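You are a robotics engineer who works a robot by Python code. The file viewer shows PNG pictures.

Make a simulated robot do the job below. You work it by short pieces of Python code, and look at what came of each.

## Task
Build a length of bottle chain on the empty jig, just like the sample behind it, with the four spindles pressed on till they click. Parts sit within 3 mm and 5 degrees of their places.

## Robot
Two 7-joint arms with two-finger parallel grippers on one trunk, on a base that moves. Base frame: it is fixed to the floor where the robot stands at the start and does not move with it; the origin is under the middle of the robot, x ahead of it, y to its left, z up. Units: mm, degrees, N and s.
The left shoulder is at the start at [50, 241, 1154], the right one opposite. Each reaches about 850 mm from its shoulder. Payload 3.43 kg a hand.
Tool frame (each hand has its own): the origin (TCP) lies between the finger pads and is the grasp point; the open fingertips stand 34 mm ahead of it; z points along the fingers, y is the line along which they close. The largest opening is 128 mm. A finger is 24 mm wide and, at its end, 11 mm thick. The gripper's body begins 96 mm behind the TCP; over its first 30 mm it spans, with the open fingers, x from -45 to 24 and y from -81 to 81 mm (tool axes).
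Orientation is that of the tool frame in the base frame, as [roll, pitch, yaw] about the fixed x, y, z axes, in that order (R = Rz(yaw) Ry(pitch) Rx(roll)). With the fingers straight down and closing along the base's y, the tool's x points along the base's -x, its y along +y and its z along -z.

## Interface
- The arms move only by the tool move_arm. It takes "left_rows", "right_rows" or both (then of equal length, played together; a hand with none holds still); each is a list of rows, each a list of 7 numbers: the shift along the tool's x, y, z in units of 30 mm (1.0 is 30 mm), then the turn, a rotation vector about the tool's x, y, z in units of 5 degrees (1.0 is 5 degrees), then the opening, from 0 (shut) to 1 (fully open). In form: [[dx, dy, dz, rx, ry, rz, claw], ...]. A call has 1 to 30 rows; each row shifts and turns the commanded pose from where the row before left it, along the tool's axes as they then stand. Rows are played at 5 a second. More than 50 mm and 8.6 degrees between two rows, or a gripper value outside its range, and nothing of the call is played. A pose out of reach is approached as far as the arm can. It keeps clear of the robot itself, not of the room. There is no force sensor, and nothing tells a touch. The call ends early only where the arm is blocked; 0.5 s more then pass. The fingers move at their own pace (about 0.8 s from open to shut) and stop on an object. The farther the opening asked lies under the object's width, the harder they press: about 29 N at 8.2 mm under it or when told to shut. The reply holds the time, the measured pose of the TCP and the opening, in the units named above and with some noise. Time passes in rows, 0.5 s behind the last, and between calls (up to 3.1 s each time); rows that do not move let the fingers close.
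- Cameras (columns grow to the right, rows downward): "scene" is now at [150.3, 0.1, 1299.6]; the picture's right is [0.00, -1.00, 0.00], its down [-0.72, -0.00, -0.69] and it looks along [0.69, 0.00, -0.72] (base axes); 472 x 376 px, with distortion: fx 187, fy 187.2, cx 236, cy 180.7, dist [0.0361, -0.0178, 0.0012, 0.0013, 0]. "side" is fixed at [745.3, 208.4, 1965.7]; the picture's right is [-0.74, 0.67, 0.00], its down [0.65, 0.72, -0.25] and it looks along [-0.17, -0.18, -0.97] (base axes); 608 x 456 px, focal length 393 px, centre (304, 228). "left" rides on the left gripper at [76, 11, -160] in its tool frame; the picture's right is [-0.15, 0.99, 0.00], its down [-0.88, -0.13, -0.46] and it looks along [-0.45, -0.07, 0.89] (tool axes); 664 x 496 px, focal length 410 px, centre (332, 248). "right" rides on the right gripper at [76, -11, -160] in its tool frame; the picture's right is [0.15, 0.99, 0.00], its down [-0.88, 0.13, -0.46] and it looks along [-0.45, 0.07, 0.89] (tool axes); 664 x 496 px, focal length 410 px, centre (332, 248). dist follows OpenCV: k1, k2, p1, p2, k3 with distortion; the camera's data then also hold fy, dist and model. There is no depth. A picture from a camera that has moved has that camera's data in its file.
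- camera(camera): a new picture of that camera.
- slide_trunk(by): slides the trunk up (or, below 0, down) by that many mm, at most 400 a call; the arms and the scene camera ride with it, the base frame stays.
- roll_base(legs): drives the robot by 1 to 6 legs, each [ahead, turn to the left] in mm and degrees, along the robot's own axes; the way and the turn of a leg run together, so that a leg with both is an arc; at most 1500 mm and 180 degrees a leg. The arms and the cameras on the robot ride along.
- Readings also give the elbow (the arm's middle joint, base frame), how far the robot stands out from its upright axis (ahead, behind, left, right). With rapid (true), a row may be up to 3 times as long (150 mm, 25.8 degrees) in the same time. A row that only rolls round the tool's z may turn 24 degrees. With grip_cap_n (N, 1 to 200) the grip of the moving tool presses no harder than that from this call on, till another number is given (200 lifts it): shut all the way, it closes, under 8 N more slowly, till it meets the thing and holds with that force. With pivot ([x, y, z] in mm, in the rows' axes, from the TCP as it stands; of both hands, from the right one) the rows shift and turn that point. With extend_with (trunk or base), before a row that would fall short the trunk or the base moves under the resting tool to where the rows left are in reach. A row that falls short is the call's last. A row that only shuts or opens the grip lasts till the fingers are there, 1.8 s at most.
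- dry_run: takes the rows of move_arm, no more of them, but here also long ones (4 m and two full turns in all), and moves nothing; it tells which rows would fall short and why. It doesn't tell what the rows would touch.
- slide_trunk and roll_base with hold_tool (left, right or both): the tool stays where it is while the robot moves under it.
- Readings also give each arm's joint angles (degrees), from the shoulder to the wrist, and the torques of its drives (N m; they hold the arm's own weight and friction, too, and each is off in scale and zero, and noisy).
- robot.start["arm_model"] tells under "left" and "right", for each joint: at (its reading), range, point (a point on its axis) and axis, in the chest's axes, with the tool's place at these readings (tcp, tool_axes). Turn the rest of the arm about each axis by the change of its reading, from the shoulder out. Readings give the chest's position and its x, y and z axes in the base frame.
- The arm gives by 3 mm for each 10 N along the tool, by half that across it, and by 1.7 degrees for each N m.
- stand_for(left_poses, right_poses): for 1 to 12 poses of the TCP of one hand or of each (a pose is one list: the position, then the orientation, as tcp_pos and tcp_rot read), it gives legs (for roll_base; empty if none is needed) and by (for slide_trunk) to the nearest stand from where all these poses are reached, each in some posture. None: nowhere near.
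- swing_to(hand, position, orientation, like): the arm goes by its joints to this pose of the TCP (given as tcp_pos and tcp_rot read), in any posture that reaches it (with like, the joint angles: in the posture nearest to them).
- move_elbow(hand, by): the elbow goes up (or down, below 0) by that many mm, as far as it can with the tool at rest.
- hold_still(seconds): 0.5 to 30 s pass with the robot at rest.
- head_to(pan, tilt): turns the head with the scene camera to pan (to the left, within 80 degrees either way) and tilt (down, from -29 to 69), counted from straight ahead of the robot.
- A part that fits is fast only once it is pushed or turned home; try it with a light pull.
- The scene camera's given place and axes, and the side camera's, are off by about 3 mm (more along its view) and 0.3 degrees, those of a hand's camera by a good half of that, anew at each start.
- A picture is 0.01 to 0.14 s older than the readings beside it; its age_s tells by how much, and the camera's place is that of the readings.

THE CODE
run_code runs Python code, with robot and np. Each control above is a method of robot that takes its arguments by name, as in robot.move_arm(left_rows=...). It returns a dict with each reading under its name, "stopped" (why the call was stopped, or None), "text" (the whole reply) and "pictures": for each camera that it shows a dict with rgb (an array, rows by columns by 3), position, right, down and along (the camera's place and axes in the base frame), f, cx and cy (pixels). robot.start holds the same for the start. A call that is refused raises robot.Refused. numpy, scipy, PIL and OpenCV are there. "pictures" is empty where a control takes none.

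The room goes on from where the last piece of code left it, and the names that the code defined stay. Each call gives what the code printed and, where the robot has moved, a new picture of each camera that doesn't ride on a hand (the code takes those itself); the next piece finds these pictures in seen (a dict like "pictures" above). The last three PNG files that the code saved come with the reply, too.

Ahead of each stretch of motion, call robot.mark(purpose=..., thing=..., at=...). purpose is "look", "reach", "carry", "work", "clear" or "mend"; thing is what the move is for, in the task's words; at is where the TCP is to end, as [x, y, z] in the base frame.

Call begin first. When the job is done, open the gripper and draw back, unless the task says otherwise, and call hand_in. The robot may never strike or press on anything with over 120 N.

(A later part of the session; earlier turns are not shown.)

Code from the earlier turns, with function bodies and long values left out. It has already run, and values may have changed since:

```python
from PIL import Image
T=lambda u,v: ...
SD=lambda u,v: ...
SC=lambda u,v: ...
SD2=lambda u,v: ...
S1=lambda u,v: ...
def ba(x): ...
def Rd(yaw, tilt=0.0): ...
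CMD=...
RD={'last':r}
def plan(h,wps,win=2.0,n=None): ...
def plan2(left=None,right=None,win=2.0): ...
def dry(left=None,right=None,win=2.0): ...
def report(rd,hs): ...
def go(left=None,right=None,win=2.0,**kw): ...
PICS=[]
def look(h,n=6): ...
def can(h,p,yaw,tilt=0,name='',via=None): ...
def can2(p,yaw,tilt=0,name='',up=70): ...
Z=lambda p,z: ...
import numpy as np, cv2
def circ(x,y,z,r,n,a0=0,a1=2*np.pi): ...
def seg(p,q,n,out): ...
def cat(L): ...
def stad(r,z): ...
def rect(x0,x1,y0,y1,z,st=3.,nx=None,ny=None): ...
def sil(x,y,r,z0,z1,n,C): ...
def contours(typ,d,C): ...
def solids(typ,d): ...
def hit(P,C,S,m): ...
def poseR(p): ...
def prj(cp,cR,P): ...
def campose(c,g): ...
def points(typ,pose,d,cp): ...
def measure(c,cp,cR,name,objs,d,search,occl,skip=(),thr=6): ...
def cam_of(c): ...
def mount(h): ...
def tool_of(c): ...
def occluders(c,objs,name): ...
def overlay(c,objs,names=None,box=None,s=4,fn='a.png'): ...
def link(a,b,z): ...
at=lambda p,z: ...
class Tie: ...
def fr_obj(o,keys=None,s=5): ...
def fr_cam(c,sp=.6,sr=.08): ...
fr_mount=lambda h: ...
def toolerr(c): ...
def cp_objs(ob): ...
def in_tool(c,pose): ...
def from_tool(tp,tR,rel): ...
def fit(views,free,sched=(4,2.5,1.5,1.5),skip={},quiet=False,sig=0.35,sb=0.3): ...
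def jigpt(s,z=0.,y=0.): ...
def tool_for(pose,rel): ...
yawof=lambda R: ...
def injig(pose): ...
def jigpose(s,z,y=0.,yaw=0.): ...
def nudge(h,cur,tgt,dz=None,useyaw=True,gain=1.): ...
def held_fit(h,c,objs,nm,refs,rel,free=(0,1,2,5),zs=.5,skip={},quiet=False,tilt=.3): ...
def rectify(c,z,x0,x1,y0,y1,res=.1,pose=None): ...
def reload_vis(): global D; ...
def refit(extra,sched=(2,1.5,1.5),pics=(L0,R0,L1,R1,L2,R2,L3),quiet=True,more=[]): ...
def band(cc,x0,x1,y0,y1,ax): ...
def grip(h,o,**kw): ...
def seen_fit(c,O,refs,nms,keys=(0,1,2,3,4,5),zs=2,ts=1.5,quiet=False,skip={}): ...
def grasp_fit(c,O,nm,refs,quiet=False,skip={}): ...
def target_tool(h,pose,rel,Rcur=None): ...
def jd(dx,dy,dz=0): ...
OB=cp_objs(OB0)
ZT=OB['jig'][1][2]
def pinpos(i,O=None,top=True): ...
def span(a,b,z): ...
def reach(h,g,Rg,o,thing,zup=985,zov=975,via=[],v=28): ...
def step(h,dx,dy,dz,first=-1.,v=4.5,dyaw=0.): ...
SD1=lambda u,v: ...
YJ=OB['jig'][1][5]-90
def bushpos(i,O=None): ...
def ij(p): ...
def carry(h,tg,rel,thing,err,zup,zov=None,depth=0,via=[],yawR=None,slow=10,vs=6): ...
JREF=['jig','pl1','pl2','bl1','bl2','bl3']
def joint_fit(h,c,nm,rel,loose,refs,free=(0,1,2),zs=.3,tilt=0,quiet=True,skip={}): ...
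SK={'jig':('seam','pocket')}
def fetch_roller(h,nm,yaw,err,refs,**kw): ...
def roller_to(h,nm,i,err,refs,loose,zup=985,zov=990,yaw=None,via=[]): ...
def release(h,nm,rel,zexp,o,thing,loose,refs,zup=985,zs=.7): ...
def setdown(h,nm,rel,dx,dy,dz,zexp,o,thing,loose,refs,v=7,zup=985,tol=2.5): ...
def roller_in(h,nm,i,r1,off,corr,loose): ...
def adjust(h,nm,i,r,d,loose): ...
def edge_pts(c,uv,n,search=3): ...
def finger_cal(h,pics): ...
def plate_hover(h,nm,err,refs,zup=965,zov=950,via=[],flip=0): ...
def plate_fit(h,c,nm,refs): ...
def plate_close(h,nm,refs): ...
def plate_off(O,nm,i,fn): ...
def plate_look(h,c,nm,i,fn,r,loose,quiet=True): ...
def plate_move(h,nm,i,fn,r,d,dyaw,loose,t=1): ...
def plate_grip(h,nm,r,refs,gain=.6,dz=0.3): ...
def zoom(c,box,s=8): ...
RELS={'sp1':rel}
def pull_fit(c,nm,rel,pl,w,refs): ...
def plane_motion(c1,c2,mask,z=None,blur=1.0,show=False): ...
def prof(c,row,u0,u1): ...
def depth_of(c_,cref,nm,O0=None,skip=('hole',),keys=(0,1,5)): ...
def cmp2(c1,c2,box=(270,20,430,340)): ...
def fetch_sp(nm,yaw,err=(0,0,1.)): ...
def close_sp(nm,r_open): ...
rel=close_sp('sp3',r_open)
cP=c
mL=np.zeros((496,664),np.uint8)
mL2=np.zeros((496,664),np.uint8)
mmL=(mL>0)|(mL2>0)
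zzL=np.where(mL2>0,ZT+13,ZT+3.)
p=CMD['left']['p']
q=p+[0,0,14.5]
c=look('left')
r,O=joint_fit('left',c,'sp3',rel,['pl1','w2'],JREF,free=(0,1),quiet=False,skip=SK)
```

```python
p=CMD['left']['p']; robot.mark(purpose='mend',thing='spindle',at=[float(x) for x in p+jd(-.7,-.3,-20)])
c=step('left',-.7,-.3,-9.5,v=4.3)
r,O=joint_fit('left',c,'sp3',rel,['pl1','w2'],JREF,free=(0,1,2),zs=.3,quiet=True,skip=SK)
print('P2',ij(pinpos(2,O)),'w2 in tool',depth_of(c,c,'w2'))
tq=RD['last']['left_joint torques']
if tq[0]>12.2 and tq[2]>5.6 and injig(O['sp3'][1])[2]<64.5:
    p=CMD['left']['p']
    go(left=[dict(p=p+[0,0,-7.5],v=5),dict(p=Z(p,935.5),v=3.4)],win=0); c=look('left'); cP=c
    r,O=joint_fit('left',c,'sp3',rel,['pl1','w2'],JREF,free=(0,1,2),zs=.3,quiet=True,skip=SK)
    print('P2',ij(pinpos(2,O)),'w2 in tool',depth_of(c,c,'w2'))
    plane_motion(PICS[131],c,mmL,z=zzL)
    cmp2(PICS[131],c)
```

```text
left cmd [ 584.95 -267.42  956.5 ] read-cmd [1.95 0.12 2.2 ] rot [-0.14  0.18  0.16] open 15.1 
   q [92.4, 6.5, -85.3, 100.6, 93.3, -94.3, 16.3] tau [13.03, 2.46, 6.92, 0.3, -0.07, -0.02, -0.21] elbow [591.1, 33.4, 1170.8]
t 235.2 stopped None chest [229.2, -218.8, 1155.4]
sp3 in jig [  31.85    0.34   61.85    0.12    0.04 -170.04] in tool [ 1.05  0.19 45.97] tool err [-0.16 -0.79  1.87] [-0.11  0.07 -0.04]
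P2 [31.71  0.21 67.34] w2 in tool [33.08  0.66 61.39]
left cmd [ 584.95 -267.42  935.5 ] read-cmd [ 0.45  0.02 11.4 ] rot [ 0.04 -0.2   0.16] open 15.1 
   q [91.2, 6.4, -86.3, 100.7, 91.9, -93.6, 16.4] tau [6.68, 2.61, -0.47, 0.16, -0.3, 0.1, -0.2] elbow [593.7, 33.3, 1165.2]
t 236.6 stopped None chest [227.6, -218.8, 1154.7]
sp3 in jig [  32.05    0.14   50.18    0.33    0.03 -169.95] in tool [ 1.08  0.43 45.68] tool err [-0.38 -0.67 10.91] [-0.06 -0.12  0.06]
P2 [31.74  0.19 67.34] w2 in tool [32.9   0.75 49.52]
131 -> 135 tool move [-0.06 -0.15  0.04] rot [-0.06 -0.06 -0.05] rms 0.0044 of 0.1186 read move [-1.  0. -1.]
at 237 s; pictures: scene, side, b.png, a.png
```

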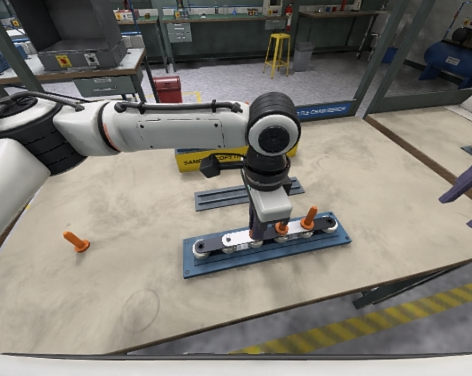

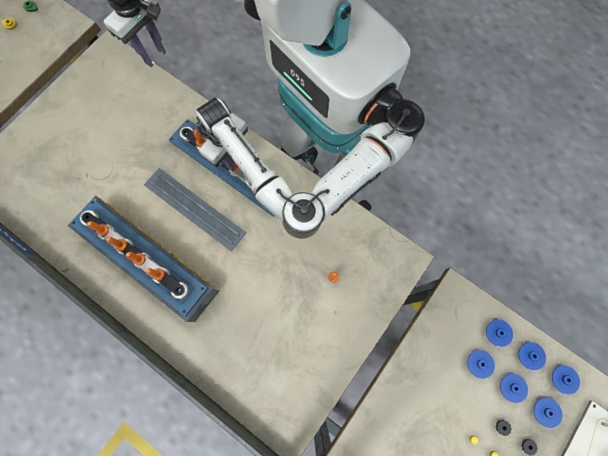

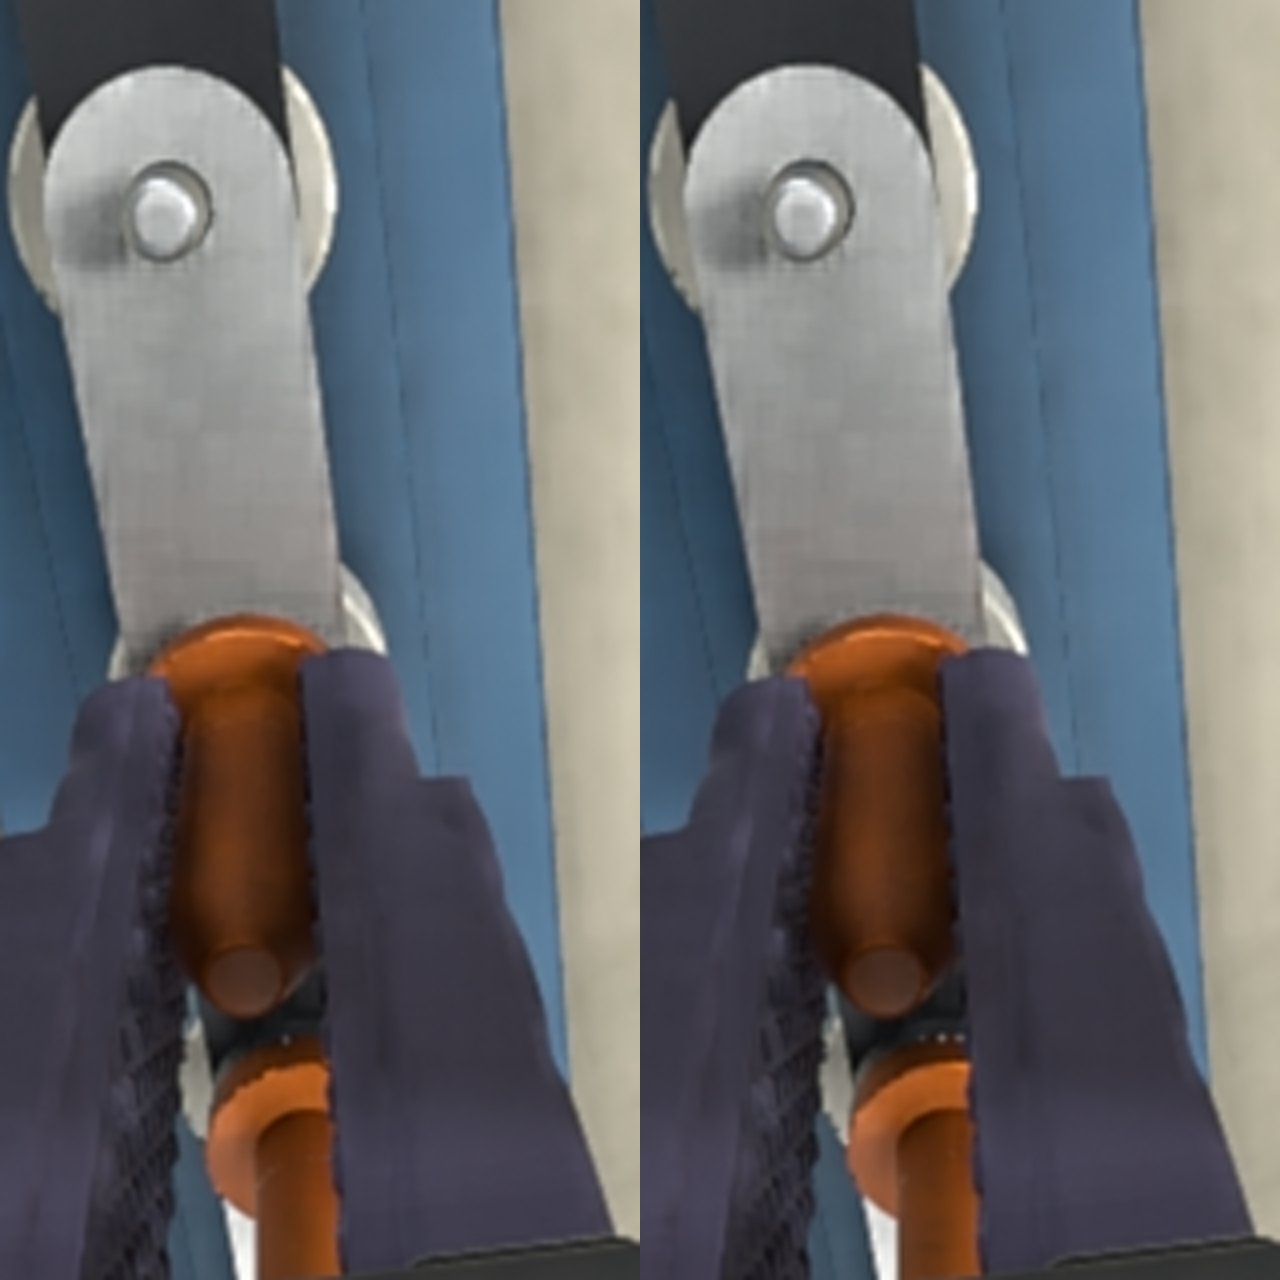

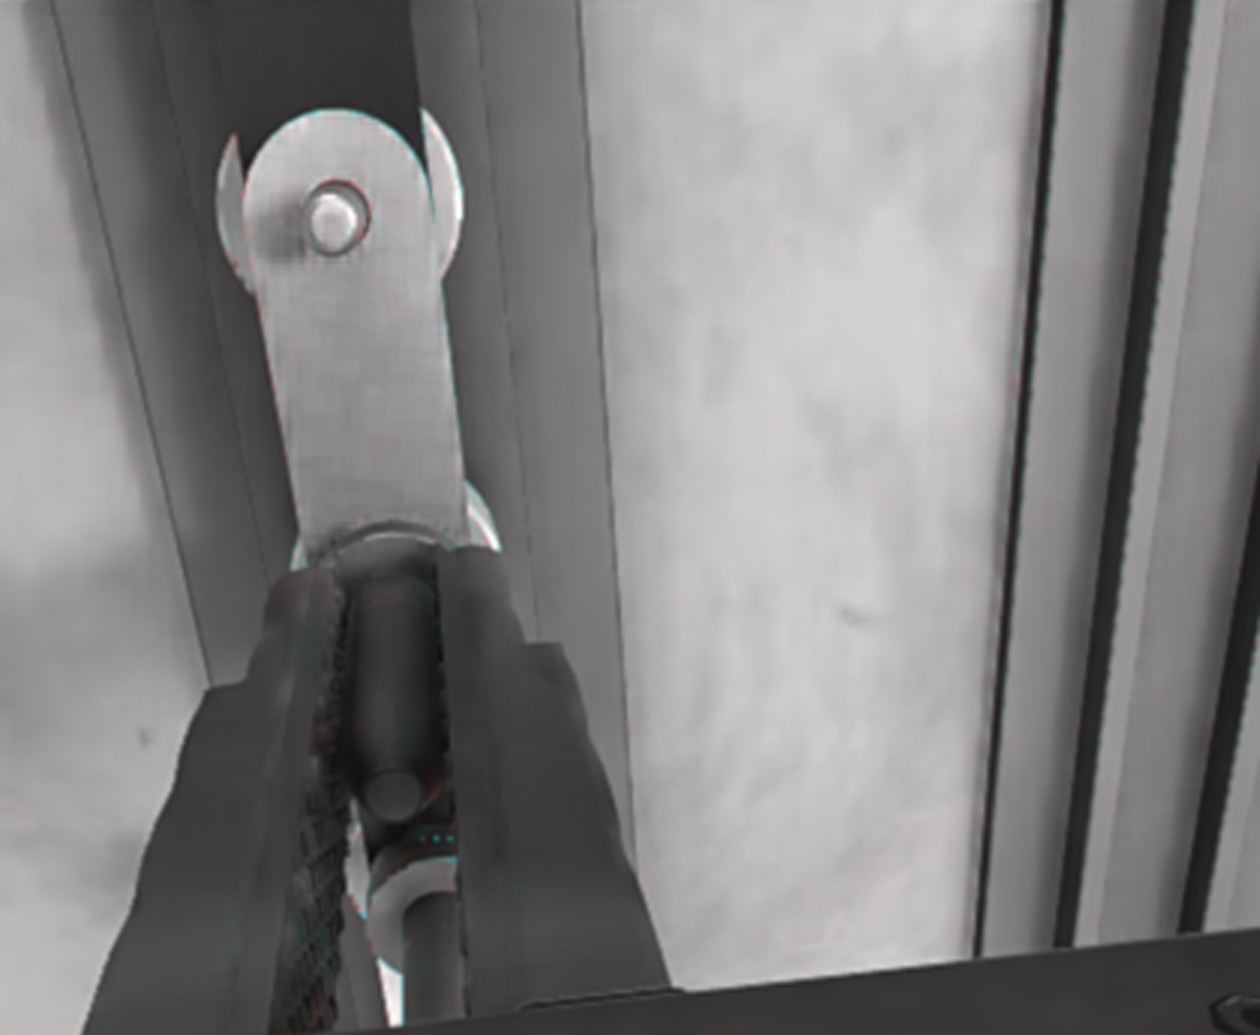

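```python
p=CMD['left']['p']; q=Z(p,951.2); robot.mark(purpose='work',thing='spindle',at=[float(x) for x in q])
go(left=[dict(p=q,v=4)],win=0); c=look('left')
plane_motion(cP,c,mmL,z=zzL)
print('w2 in tool',depth_of(cP,cP,'w2'),depth_of(c,cP,'w2'))
cmp2(cP,c)
```

```text
left cmd [ 584.95 -267.42  951.2 ] read-cmd [ 0.15  1.22 -2.6 ] rot [-0.24  0.16  0.16] open 15.1 
   q [91.3, 6.7, -85.9, 101.0, 92.2, -93.7, 16.4] tau [16.37, 1.86, 9.58, -0.07, 0.06, -0.3, -0.24] elbow [591.9, 34.4, 1164.1]
t 237.7 stopped None chest [230.2, -218.1, 1154.9]
135 -> 136 tool move [0.17 0.33 1.37] rot [-0.16  0.15  0.04] rms 0.0107 of 0.1189 read move [-0.3  1.2  1.7]
w2 in tool [32.9   0.75 49.52] [32.42  0.62 49.42]
at 238 s; pictures: scene, side, b.png, a.png
```

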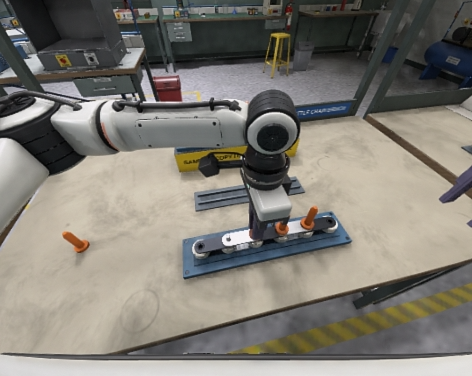

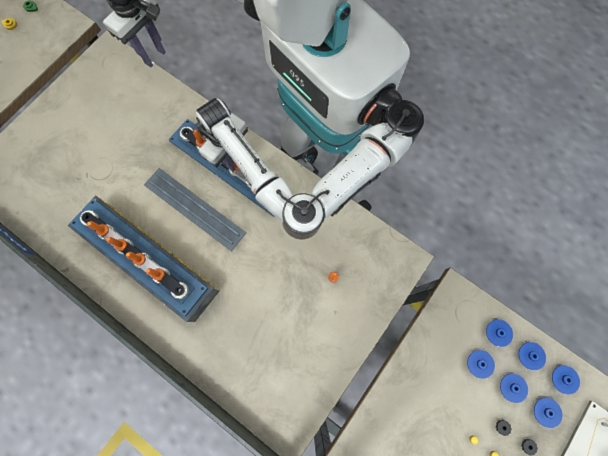

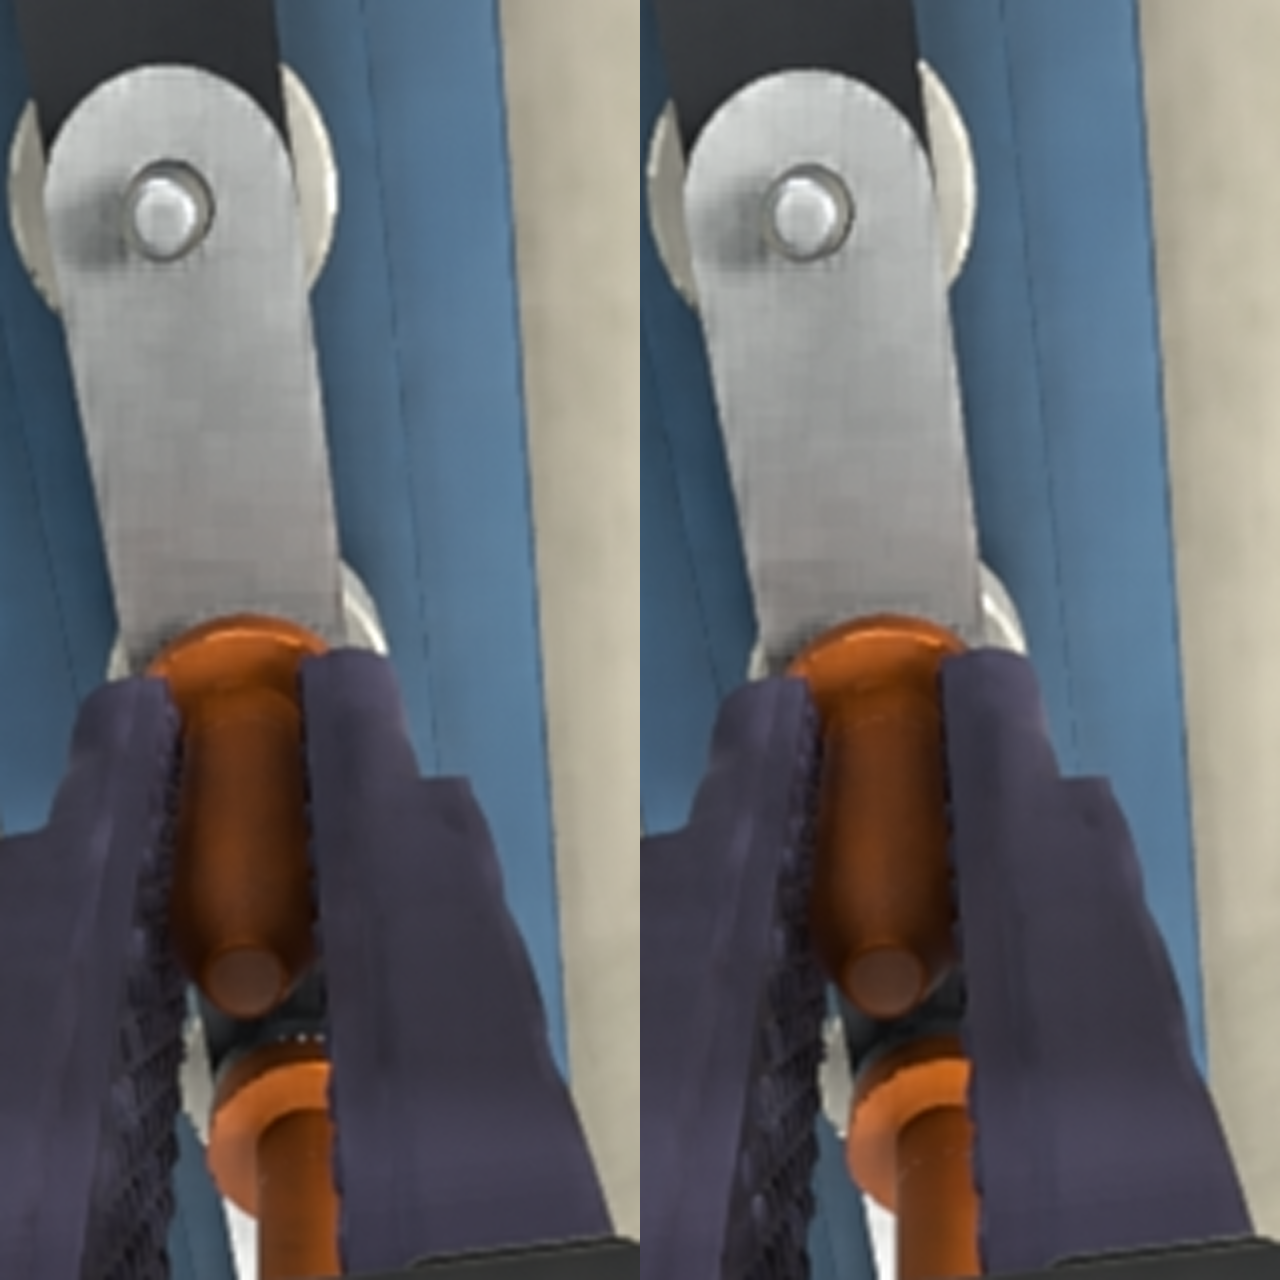

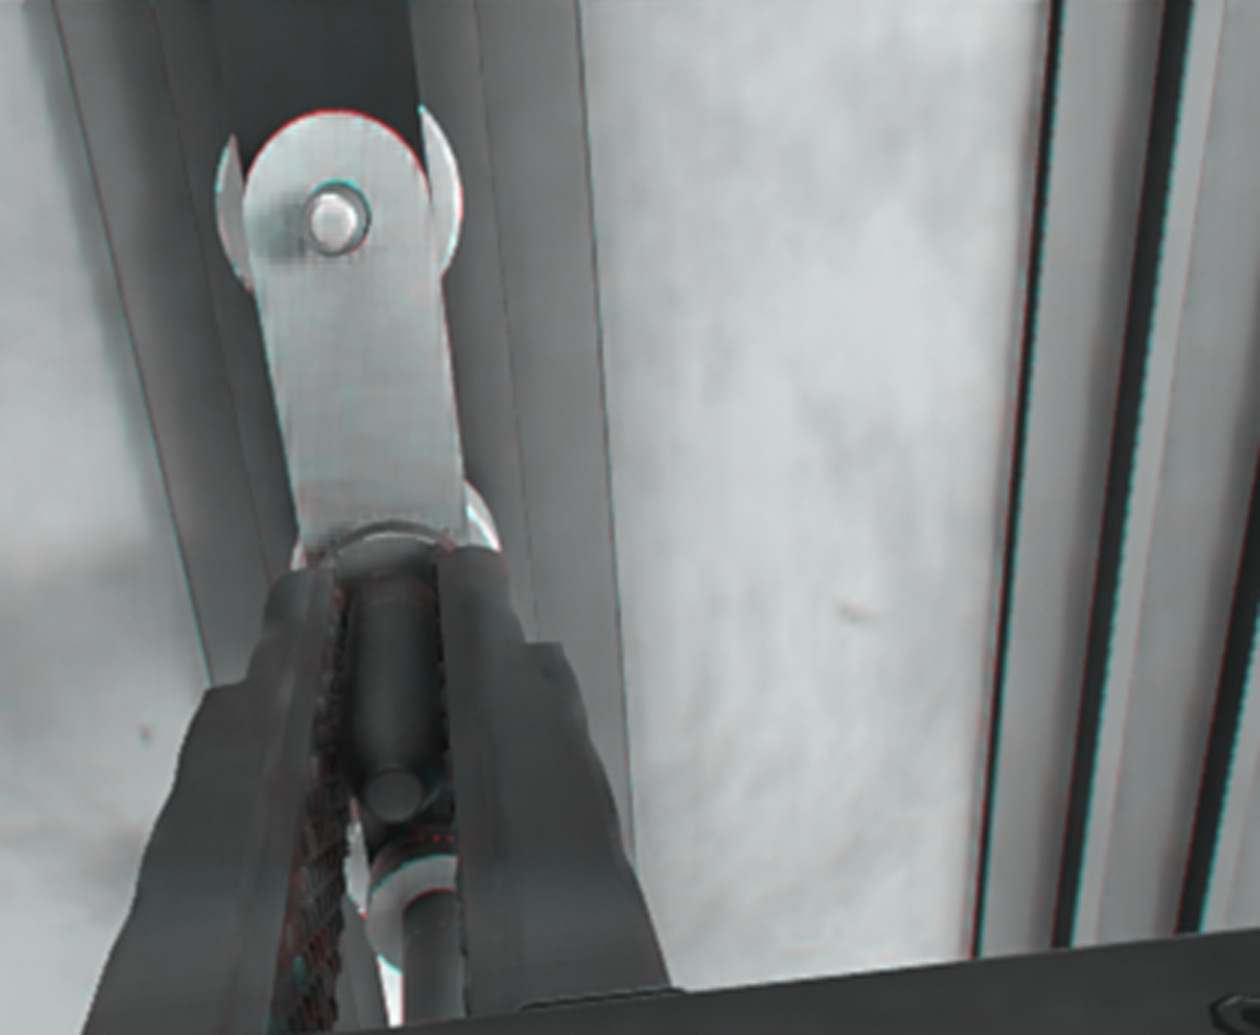

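```python
p=CMD['left']['p']; robot.mark(purpose='work',thing='spindle',at=[float(p[0]),float(p[1]),946.])
go(left=[dict(p=Z(p,943.),v=4.2)],win=0); c=look('left')
plane_motion(cP,c,mmL,z=zzL)
c=release('left','sp3',rel,51.5,40,'spindle',['pl1','w2'],JREF,zup=1000,zs=1.5)
for k in['pl1','w2']: print(k,injig(OB[k][1]))
print('P1',ij(pinpos(1)))
```

```text
left cmd [ 584.95 -267.42  943.  ] read-cmd [0.15 0.52 4.4 ] rot [-0.1  -0.02  0.26] open 15.1 
   q [91.1, 6.4, -86.2, 100.7, 91.8, -93.7, 16.3] tau [12.16, 2.42, 6.13, 0.33, -0.15, 0.16, -0.26] elbow [591.3, 33.0, 1164.2]
t 238.4 stopped None chest [230.0, -219.0, 1156.3]
135 -> 137 tool move [ 0.4  -0.09  0.19] rot [-0.1   0.09 -0.08] rms 0.0074 of 0.1189 read move [-0.3  0.5  0.5]
left cmd [ 584.95 -267.42  943.  ] read-cmd [-0.05 -0.08  2.1 ] rot [-0.1  -0.02  0.26] open 40.3 
   q [90.9, 6.4, -86.4, 100.8, 91.6, -93.5, 16.4] tau [13.01, 2.25, 6.66, 0.4, -0.02, -0.01, -0.18] elbow [593.6, 32.7, 1159.1]
t 239.1 stopped None chest [230.3, -218.9, 1155.9]
placed sp3 [  32.26   -0.03   52.1     0.      0.   -169.95]
pl1 [63.29 -0.33 14.53  0.    0.   -0.93]
w2 [ 63.69  -0.2   46.53   0.     0.   179.62]
P1 [95.04 -0.84 67.34]
at 239 s; pictures: scene, side, b.png
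```

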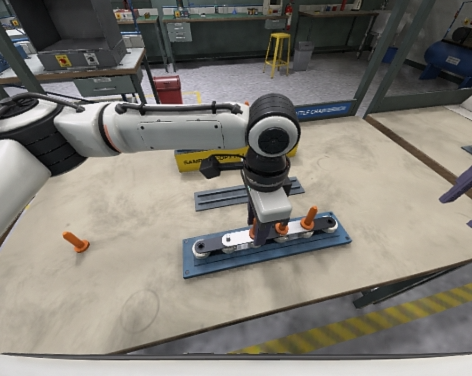

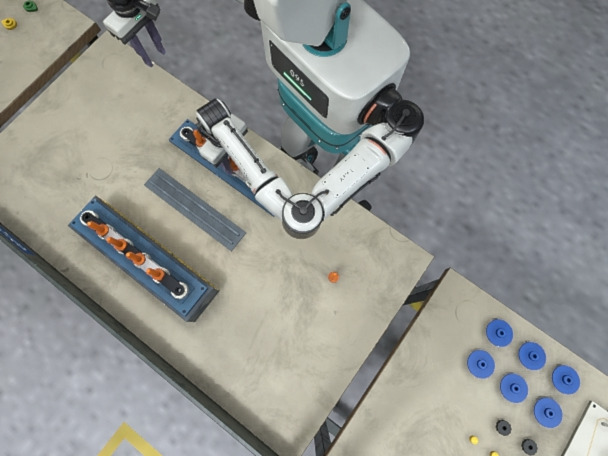

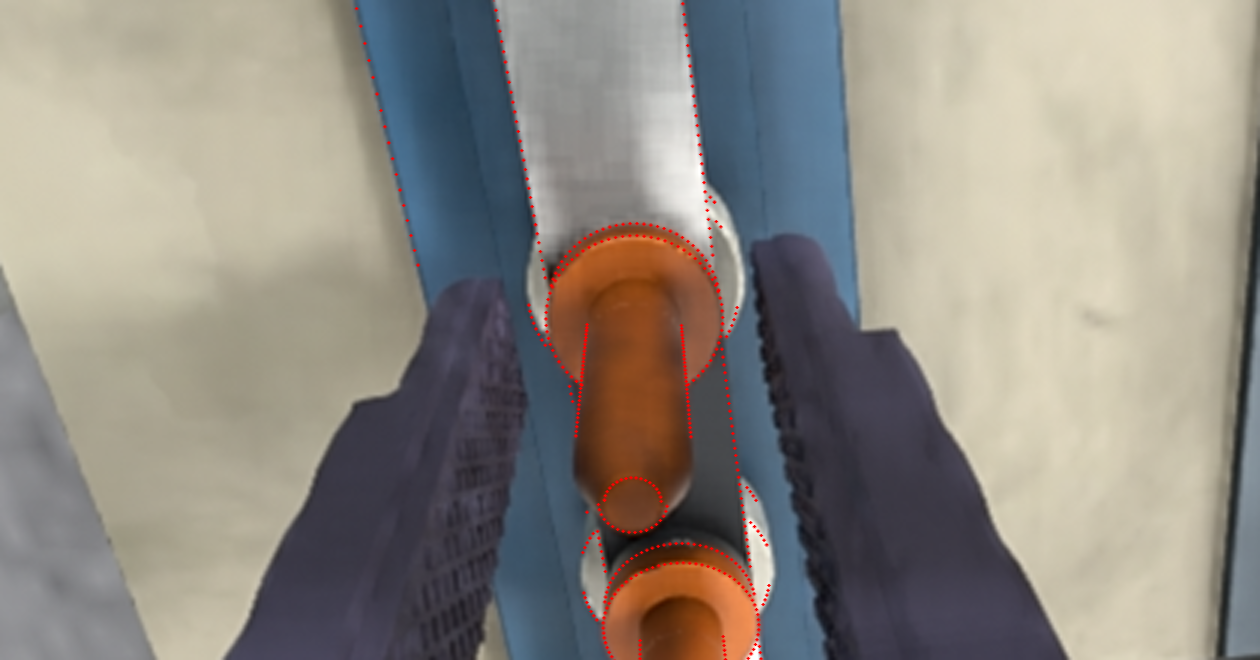

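```python
JREF.append('sp3')
c,r_open=fetch_sp('sp2',-40,err=(0,.5,2.))
```

```text
17 rows: every row is in reach
left cmd [587.76 158.09 892.73] read-cmd [-1.06  1.11  0.97] rot [-0.15  0.13 -0.  ] open 38.0 
   q [80.5, 83.8, -84.8, 120.6, 87.2, -86.9, -2.4] tau [8.22, 3.58, 6.11, 0.56, 0.03, -0.03, -0.24] elbow [337.5, 329.9, 1145.5]
t 242.8 stopped None chest [229.0, -218.3, 1154.3]
139 sp2 171 rms 0.36 flange:28/-0.13 nflange:35/-0.26 bot:36/+0.26 sil:54/+0.07 ftop:18/-0.02
[590.09 159.01 850.58   0.     0.     0.  ] [ 0.94  0.15 43.31] [0.18 0.21 0.59]
at 243 s; pictures: scene, side, a.png
```

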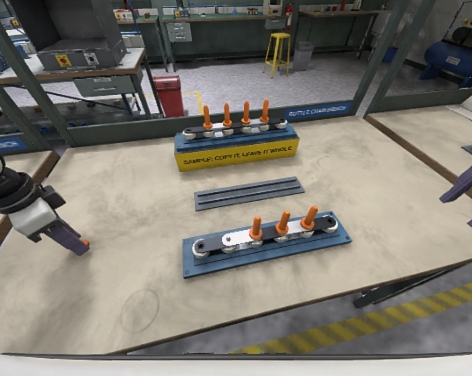

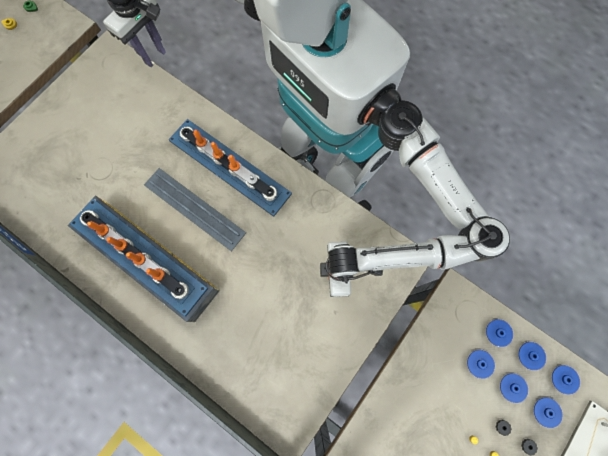

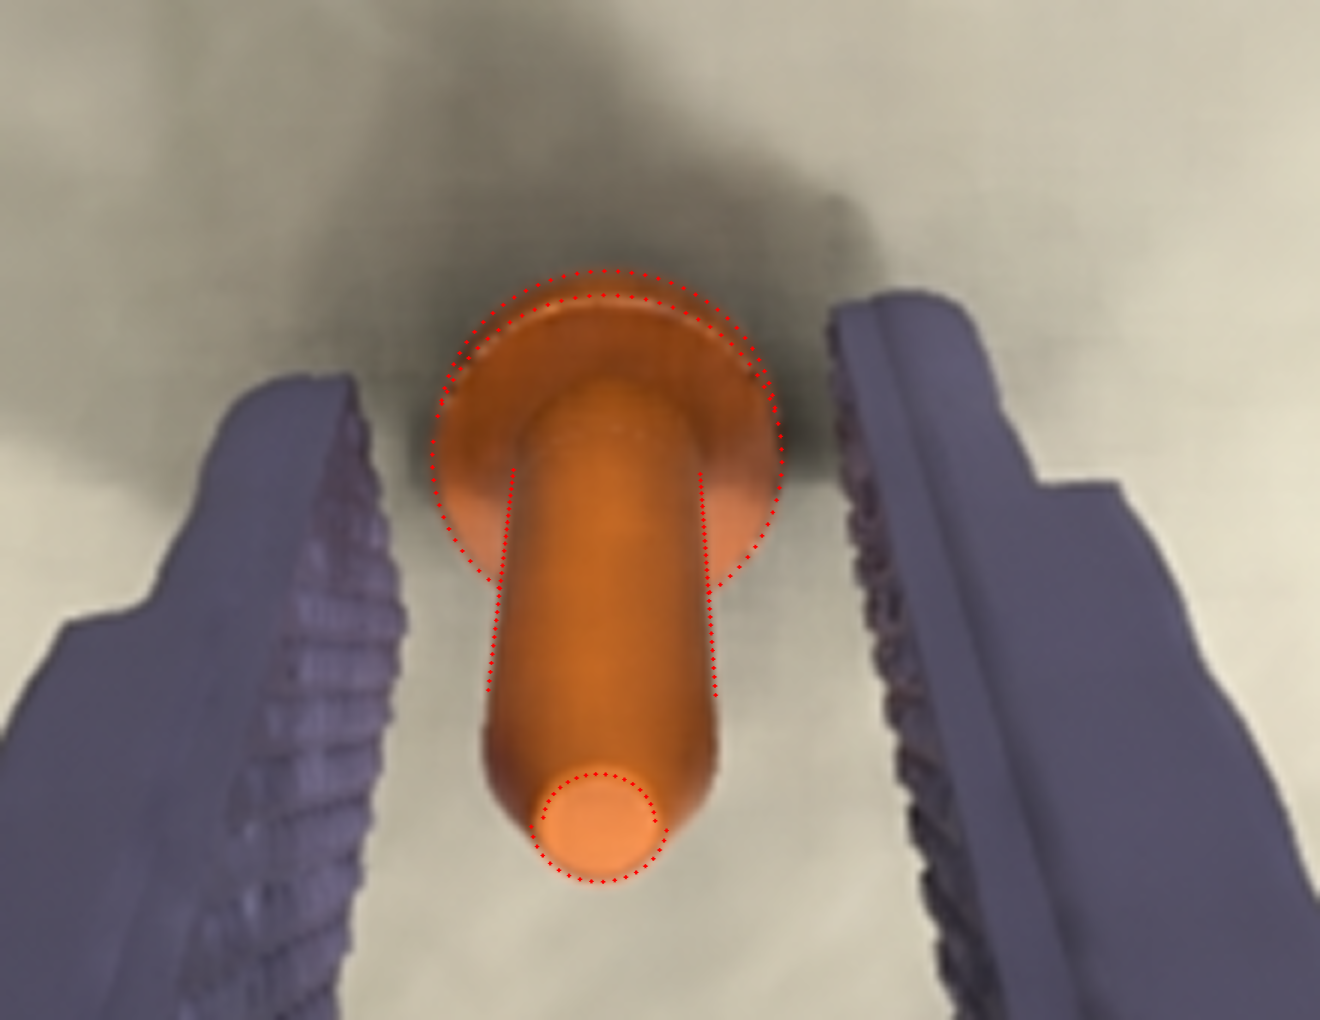

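```python
rel=close_sp('sp2',r_open); RELS['sp2']=rel; HELD='sp2'
OB['pl1'][1][:]=jigpose(63.55,14.53,-.27,-.85)
ok=abs(RD['last']['left_opening']-15.1)<1 and np.abs(np.degrees(np.arcsin(rel[1][:2,2]))).max()<1.2
print(injig(OB['pl1'][1]),ij(pinpos(1)))
if ok:
    tg=np.r_[pinpos(1)+[0,0,4.],0,0,0]
    c=carry('left',tg,rel,'spindle',(-0.2,-1.2,2.2),zup=990,zov=1000,depth=20,yawR=Rd(YJ-90))
    if c is not None:
        r,O=joint_fit('left',c,'sp2',rel,['k3','w2','sp3'],JREF,free=(0,1),quiet=False,skip=SK)
        for k in ['k3','w2','sp3']: print(k,injig(O[k][1]))
        print('P1',ij(pinpos(1,O)))
        overlay(c,O,JREF+['sp2'],box=(190,0,480,320),fn='a.png')
        Image.fromarray(zoom(c,(0,0,664,400),2)).save('b.png')
```

```text
left cmd [587.76 158.09 892.73] read-cmd [-1.06  1.21  1.07] rot [-0.15  0.13 -0.  ] open 15.3 
   q [80.5, 83.8, -84.8, 120.6, 87.2, -86.9, -2.4] tau [8.04, 3.15, 6.18, 0.29, 0.11, -0.08, -0.22] elbow [337.5, 329.9, 1145.5]
t 243.6 stopped None chest [229.0, -218.4, 1154.3]
140 sp2 49 rms 0.35 nflange:13/-0.31 bot:18/+0.25 ftop:18/-0.12
[590.78 159.22 850.69   0.     0.04   0.02] [ 0.44  0.65 43.3 ] [-0.08 -0.16] [0.24 0.26 0.2  0.25 0.24]
[63.55 -0.27 14.53  0.    0.   -0.85] [95.3  -0.74 67.34]
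to [ 573.17 -204.13  962.99] -78.86127956049451
left cmd [ 573.17 -204.13  962.99] read-cmd [ 0.33 -0.67  1.01] rot [-0.31  0.04  0.16] open 15.3 
   q [92.5, 18.2, -84.0, 112.7, 94.8, -94.9, 16.9] tau [12.88, 1.97, 6.76, -0.4, 0.05, -0.07, -0.17] elbow [582.7, 96.3, 1172.0]
t 247.1 stopped None chest [228.5, -219.1, 1155.7]
141 jig 82 rms 0.37 base:37/-0.27 seam:3/+0.04 screw:9/+0.17 jtop1:23/+0.44 jsil1:10/-0.38
141 bl3 22 rms 0.80 topb:22/-0.43
141 rB 13 rms 0.69 topf:13/-0.72
141 k3 132 rms 0.41 plate:81/+0.14 plateb:12/+0.15 holea:39/+0.41
141 w2 23 rms 0.33 plate:23/-0.20
141 sp3 42 rms 0.59 flange:14/+0.21 nflange:4/+0.85 bot:2/-0.15 sil:22/-0.05
141 sp2 46 rms 0.36 nflange:10/-0.20 bot:18/+0.20 ftop:18/-0.07
sp2 in jig [  94.77   -0.53   71.3    -0.29   -0.23 -140.  ] in tool [ 0.62  0.54 42.64] tool err [-0.08 -1.58  1.5 ] [-0.45  0.11  0.17]
k3 [ 126.77   -0.74   40.53    0.      0.   -179.72]
w2 [ 64.02  -0.26  46.53   0.     0.   179.59]
sp3 [  32.21   -0.44   52.1     0.      0.   -169.95]
P1 [95.3  -0.74 67.34]
at 247 s; pictures: scene, side, c.png, a.png, b.png
```

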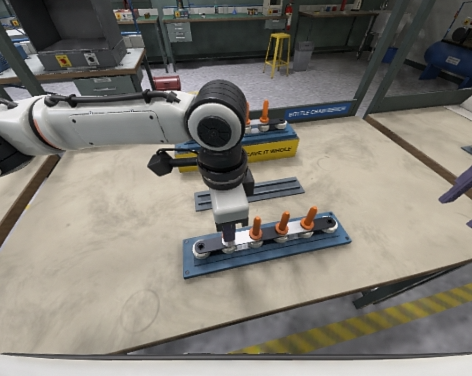

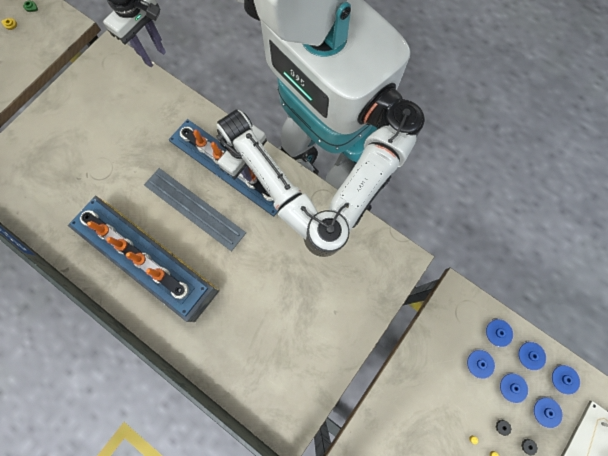

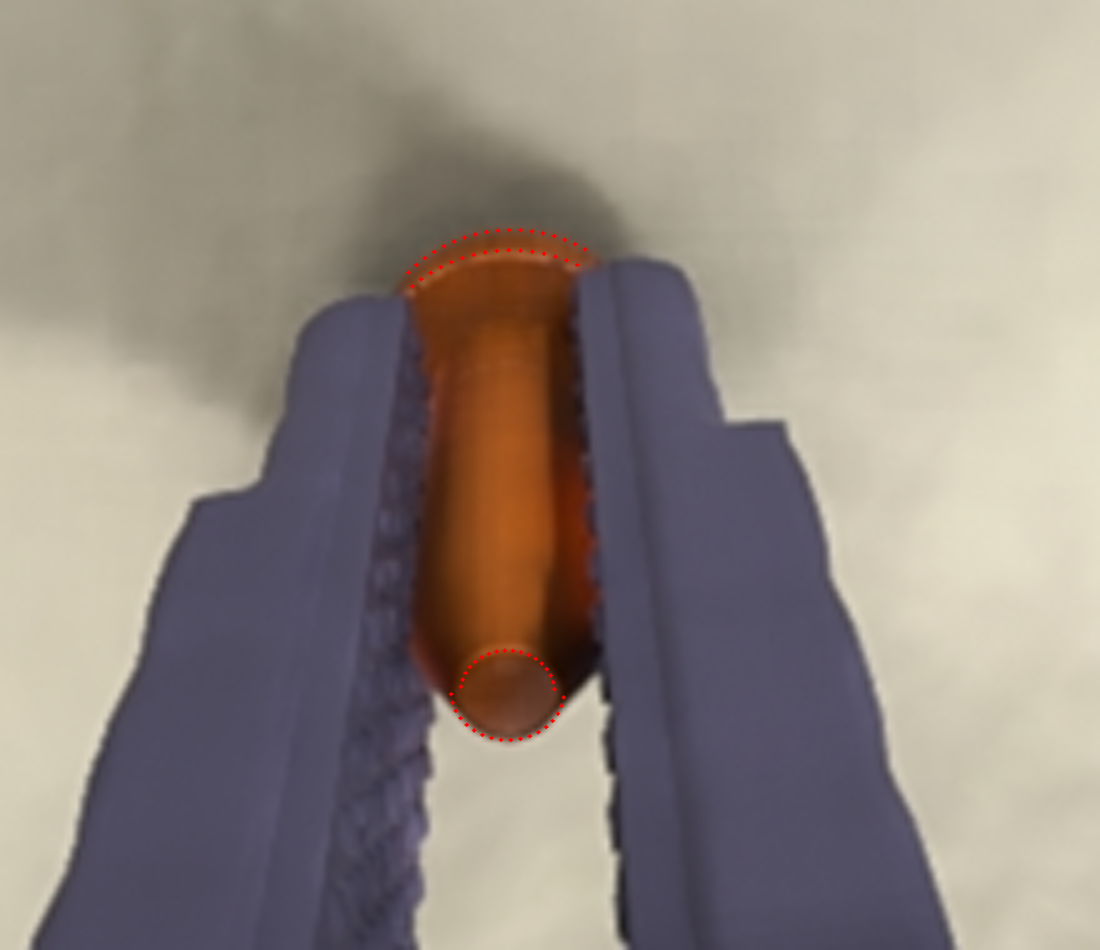

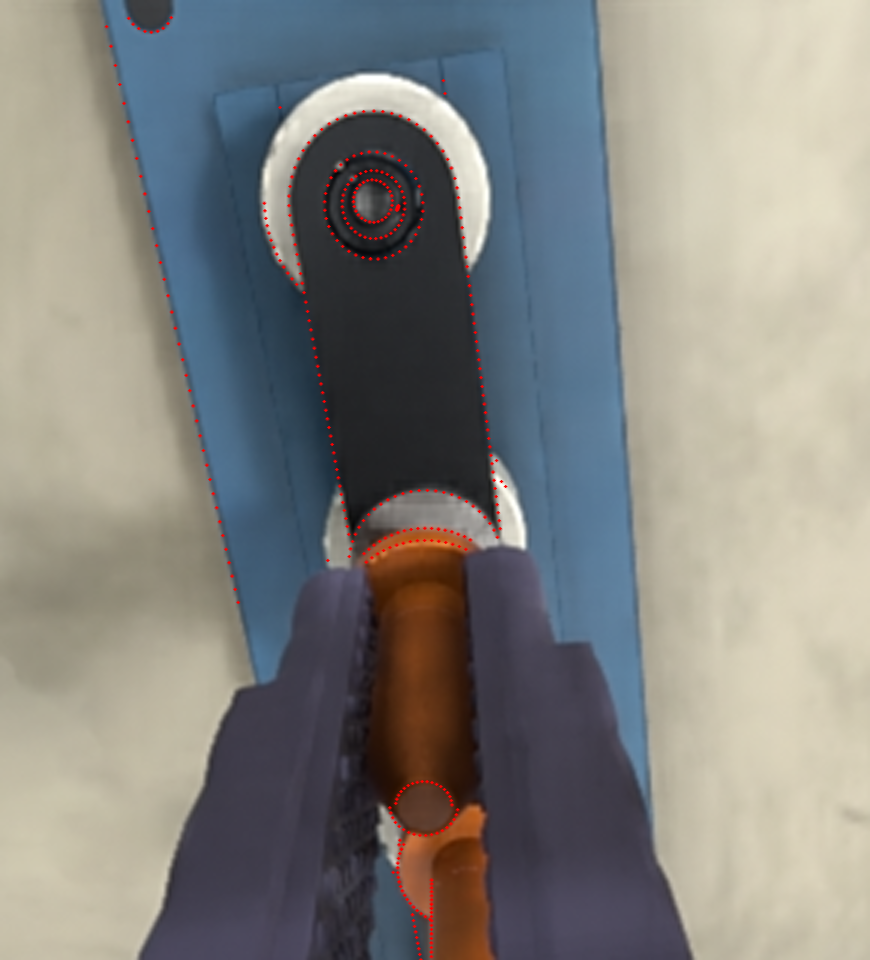

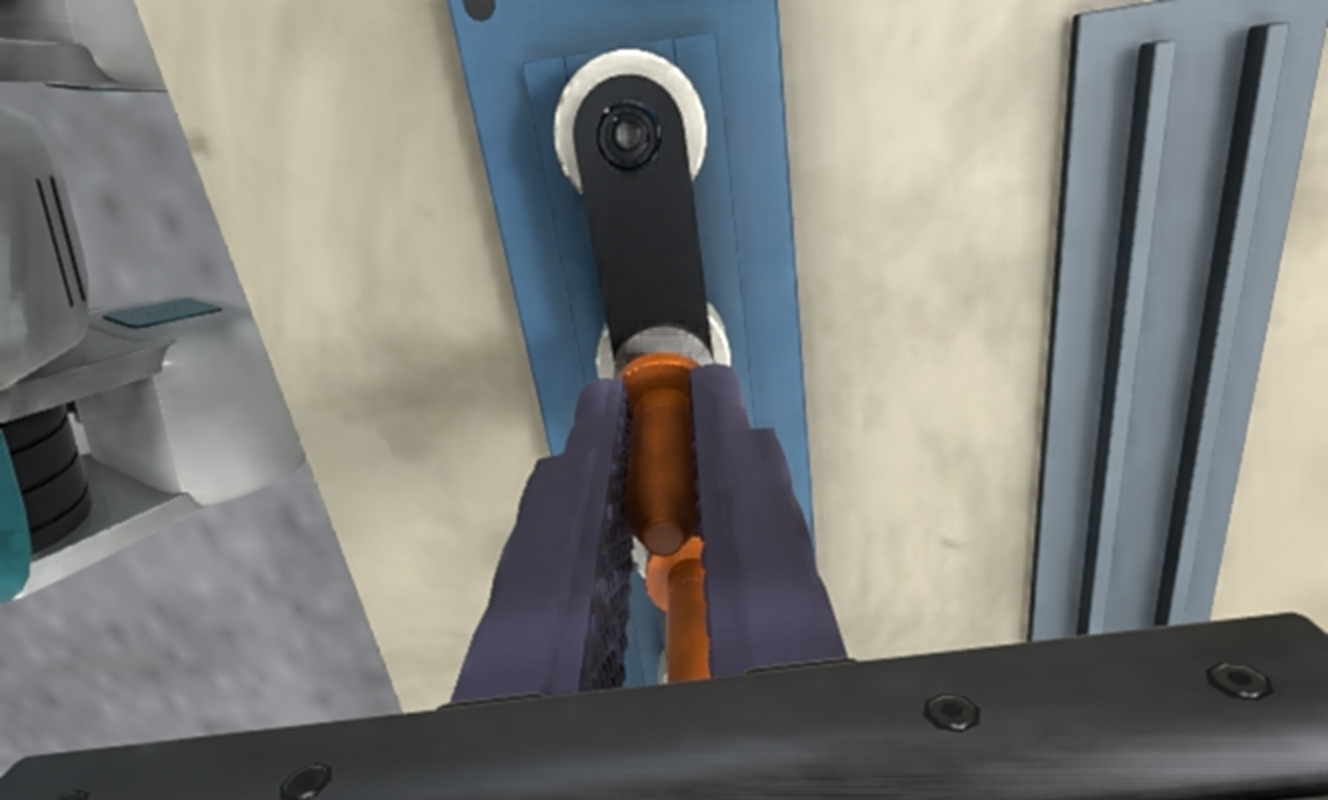

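```python
p=CMD['left']['p']; robot.mark(purpose='carry',thing='spindle',at=[float(x) for x in p+jd(.3,-.1,-20)])
c=step('left',.3,-.1,-8.7,v=4.)
r,O=joint_fit('left',c,'sp2',rel,['k3','w2','sp3'],JREF,free=(0,1,2),zs=.3,quiet=True,skip=SK)
tq=RD['last']['left_joint torques']; zs_=injig(O['sp2'][1])[2]
if tq[0]>11.8 and tq[2]>5.6 and zs_<64.3:
    p=CMD['left']['p']; robot.mark(purpose='work',thing='spindle',at=[float(x) for x in p+[0,0,51.3-zs_]])
    go(left=[dict(p=p+[0,0,-7.5],v=5),dict(p=p+[0,0,51.3-zs_-9.8],v=3.4)],win=0); c=look('left'); cP=c
    r,O=joint_fit('left',c,'sp2',rel,['k3','w2','sp3'],JREF,free=(0,1,2),zs=.3,quiet=True,skip=SK)
overlay(c,O,JREF+['sp2'],box=(190,0,480,320),fn='a.png')
Image.fromarray(zoom(c,(0,0,664,400),2)).save('b.png')
```

```text
left cmd [ 573.21 -203.82  954.29] read-cmd [-0.31  0.52  2.61] rot [-0.27  0.35  0.16] open 15.3 
   q [91.6, 18.2, -84.8, 112.7, 93.9, -94.5, 16.8] tau [12.79, 2.53, 7.13, -0.61, -0.56, 0.35, -0.28] elbow [586.5, 96.2, 1164.9]
t 248.2 stopped None chest [228.3, -219.0, 1155.7]
sp2 in jig [  95.57   -0.72   62.58   -0.19    0.05 -140.01] in tool [ 0.54  0.42 43.12] tool err [ 0.14 -1.15  1.96] [-0.2   0.28  0.19]
left cmd [ 573.21 -203.82  933.21] read-cmd [ 0.79  0.42 13.29] rot [-0.35  0.24  0.16] open 15.3 
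   q [90.4, 18.4, -85.7, 112.8, 92.4, -93.7, 16.5] tau [6.42, 2.22, -0.25, -1.87, -1.85, 0.48, -0.29] elbow [582.5, 100.1, 1159.5]
t 249.7 stopped None chest [228.5, -218.0, 1157.6]
sp2 in jig [  96.09   -0.79   52.38   -0.18   -0.08 -140.15] in tool [ 0.61  0.67 43.  ] tool err [-0.21 -0.67 12.72] [-0.3   0.16  0.07]
at 250 s; pictures: scene, side, a.png, b.png
```

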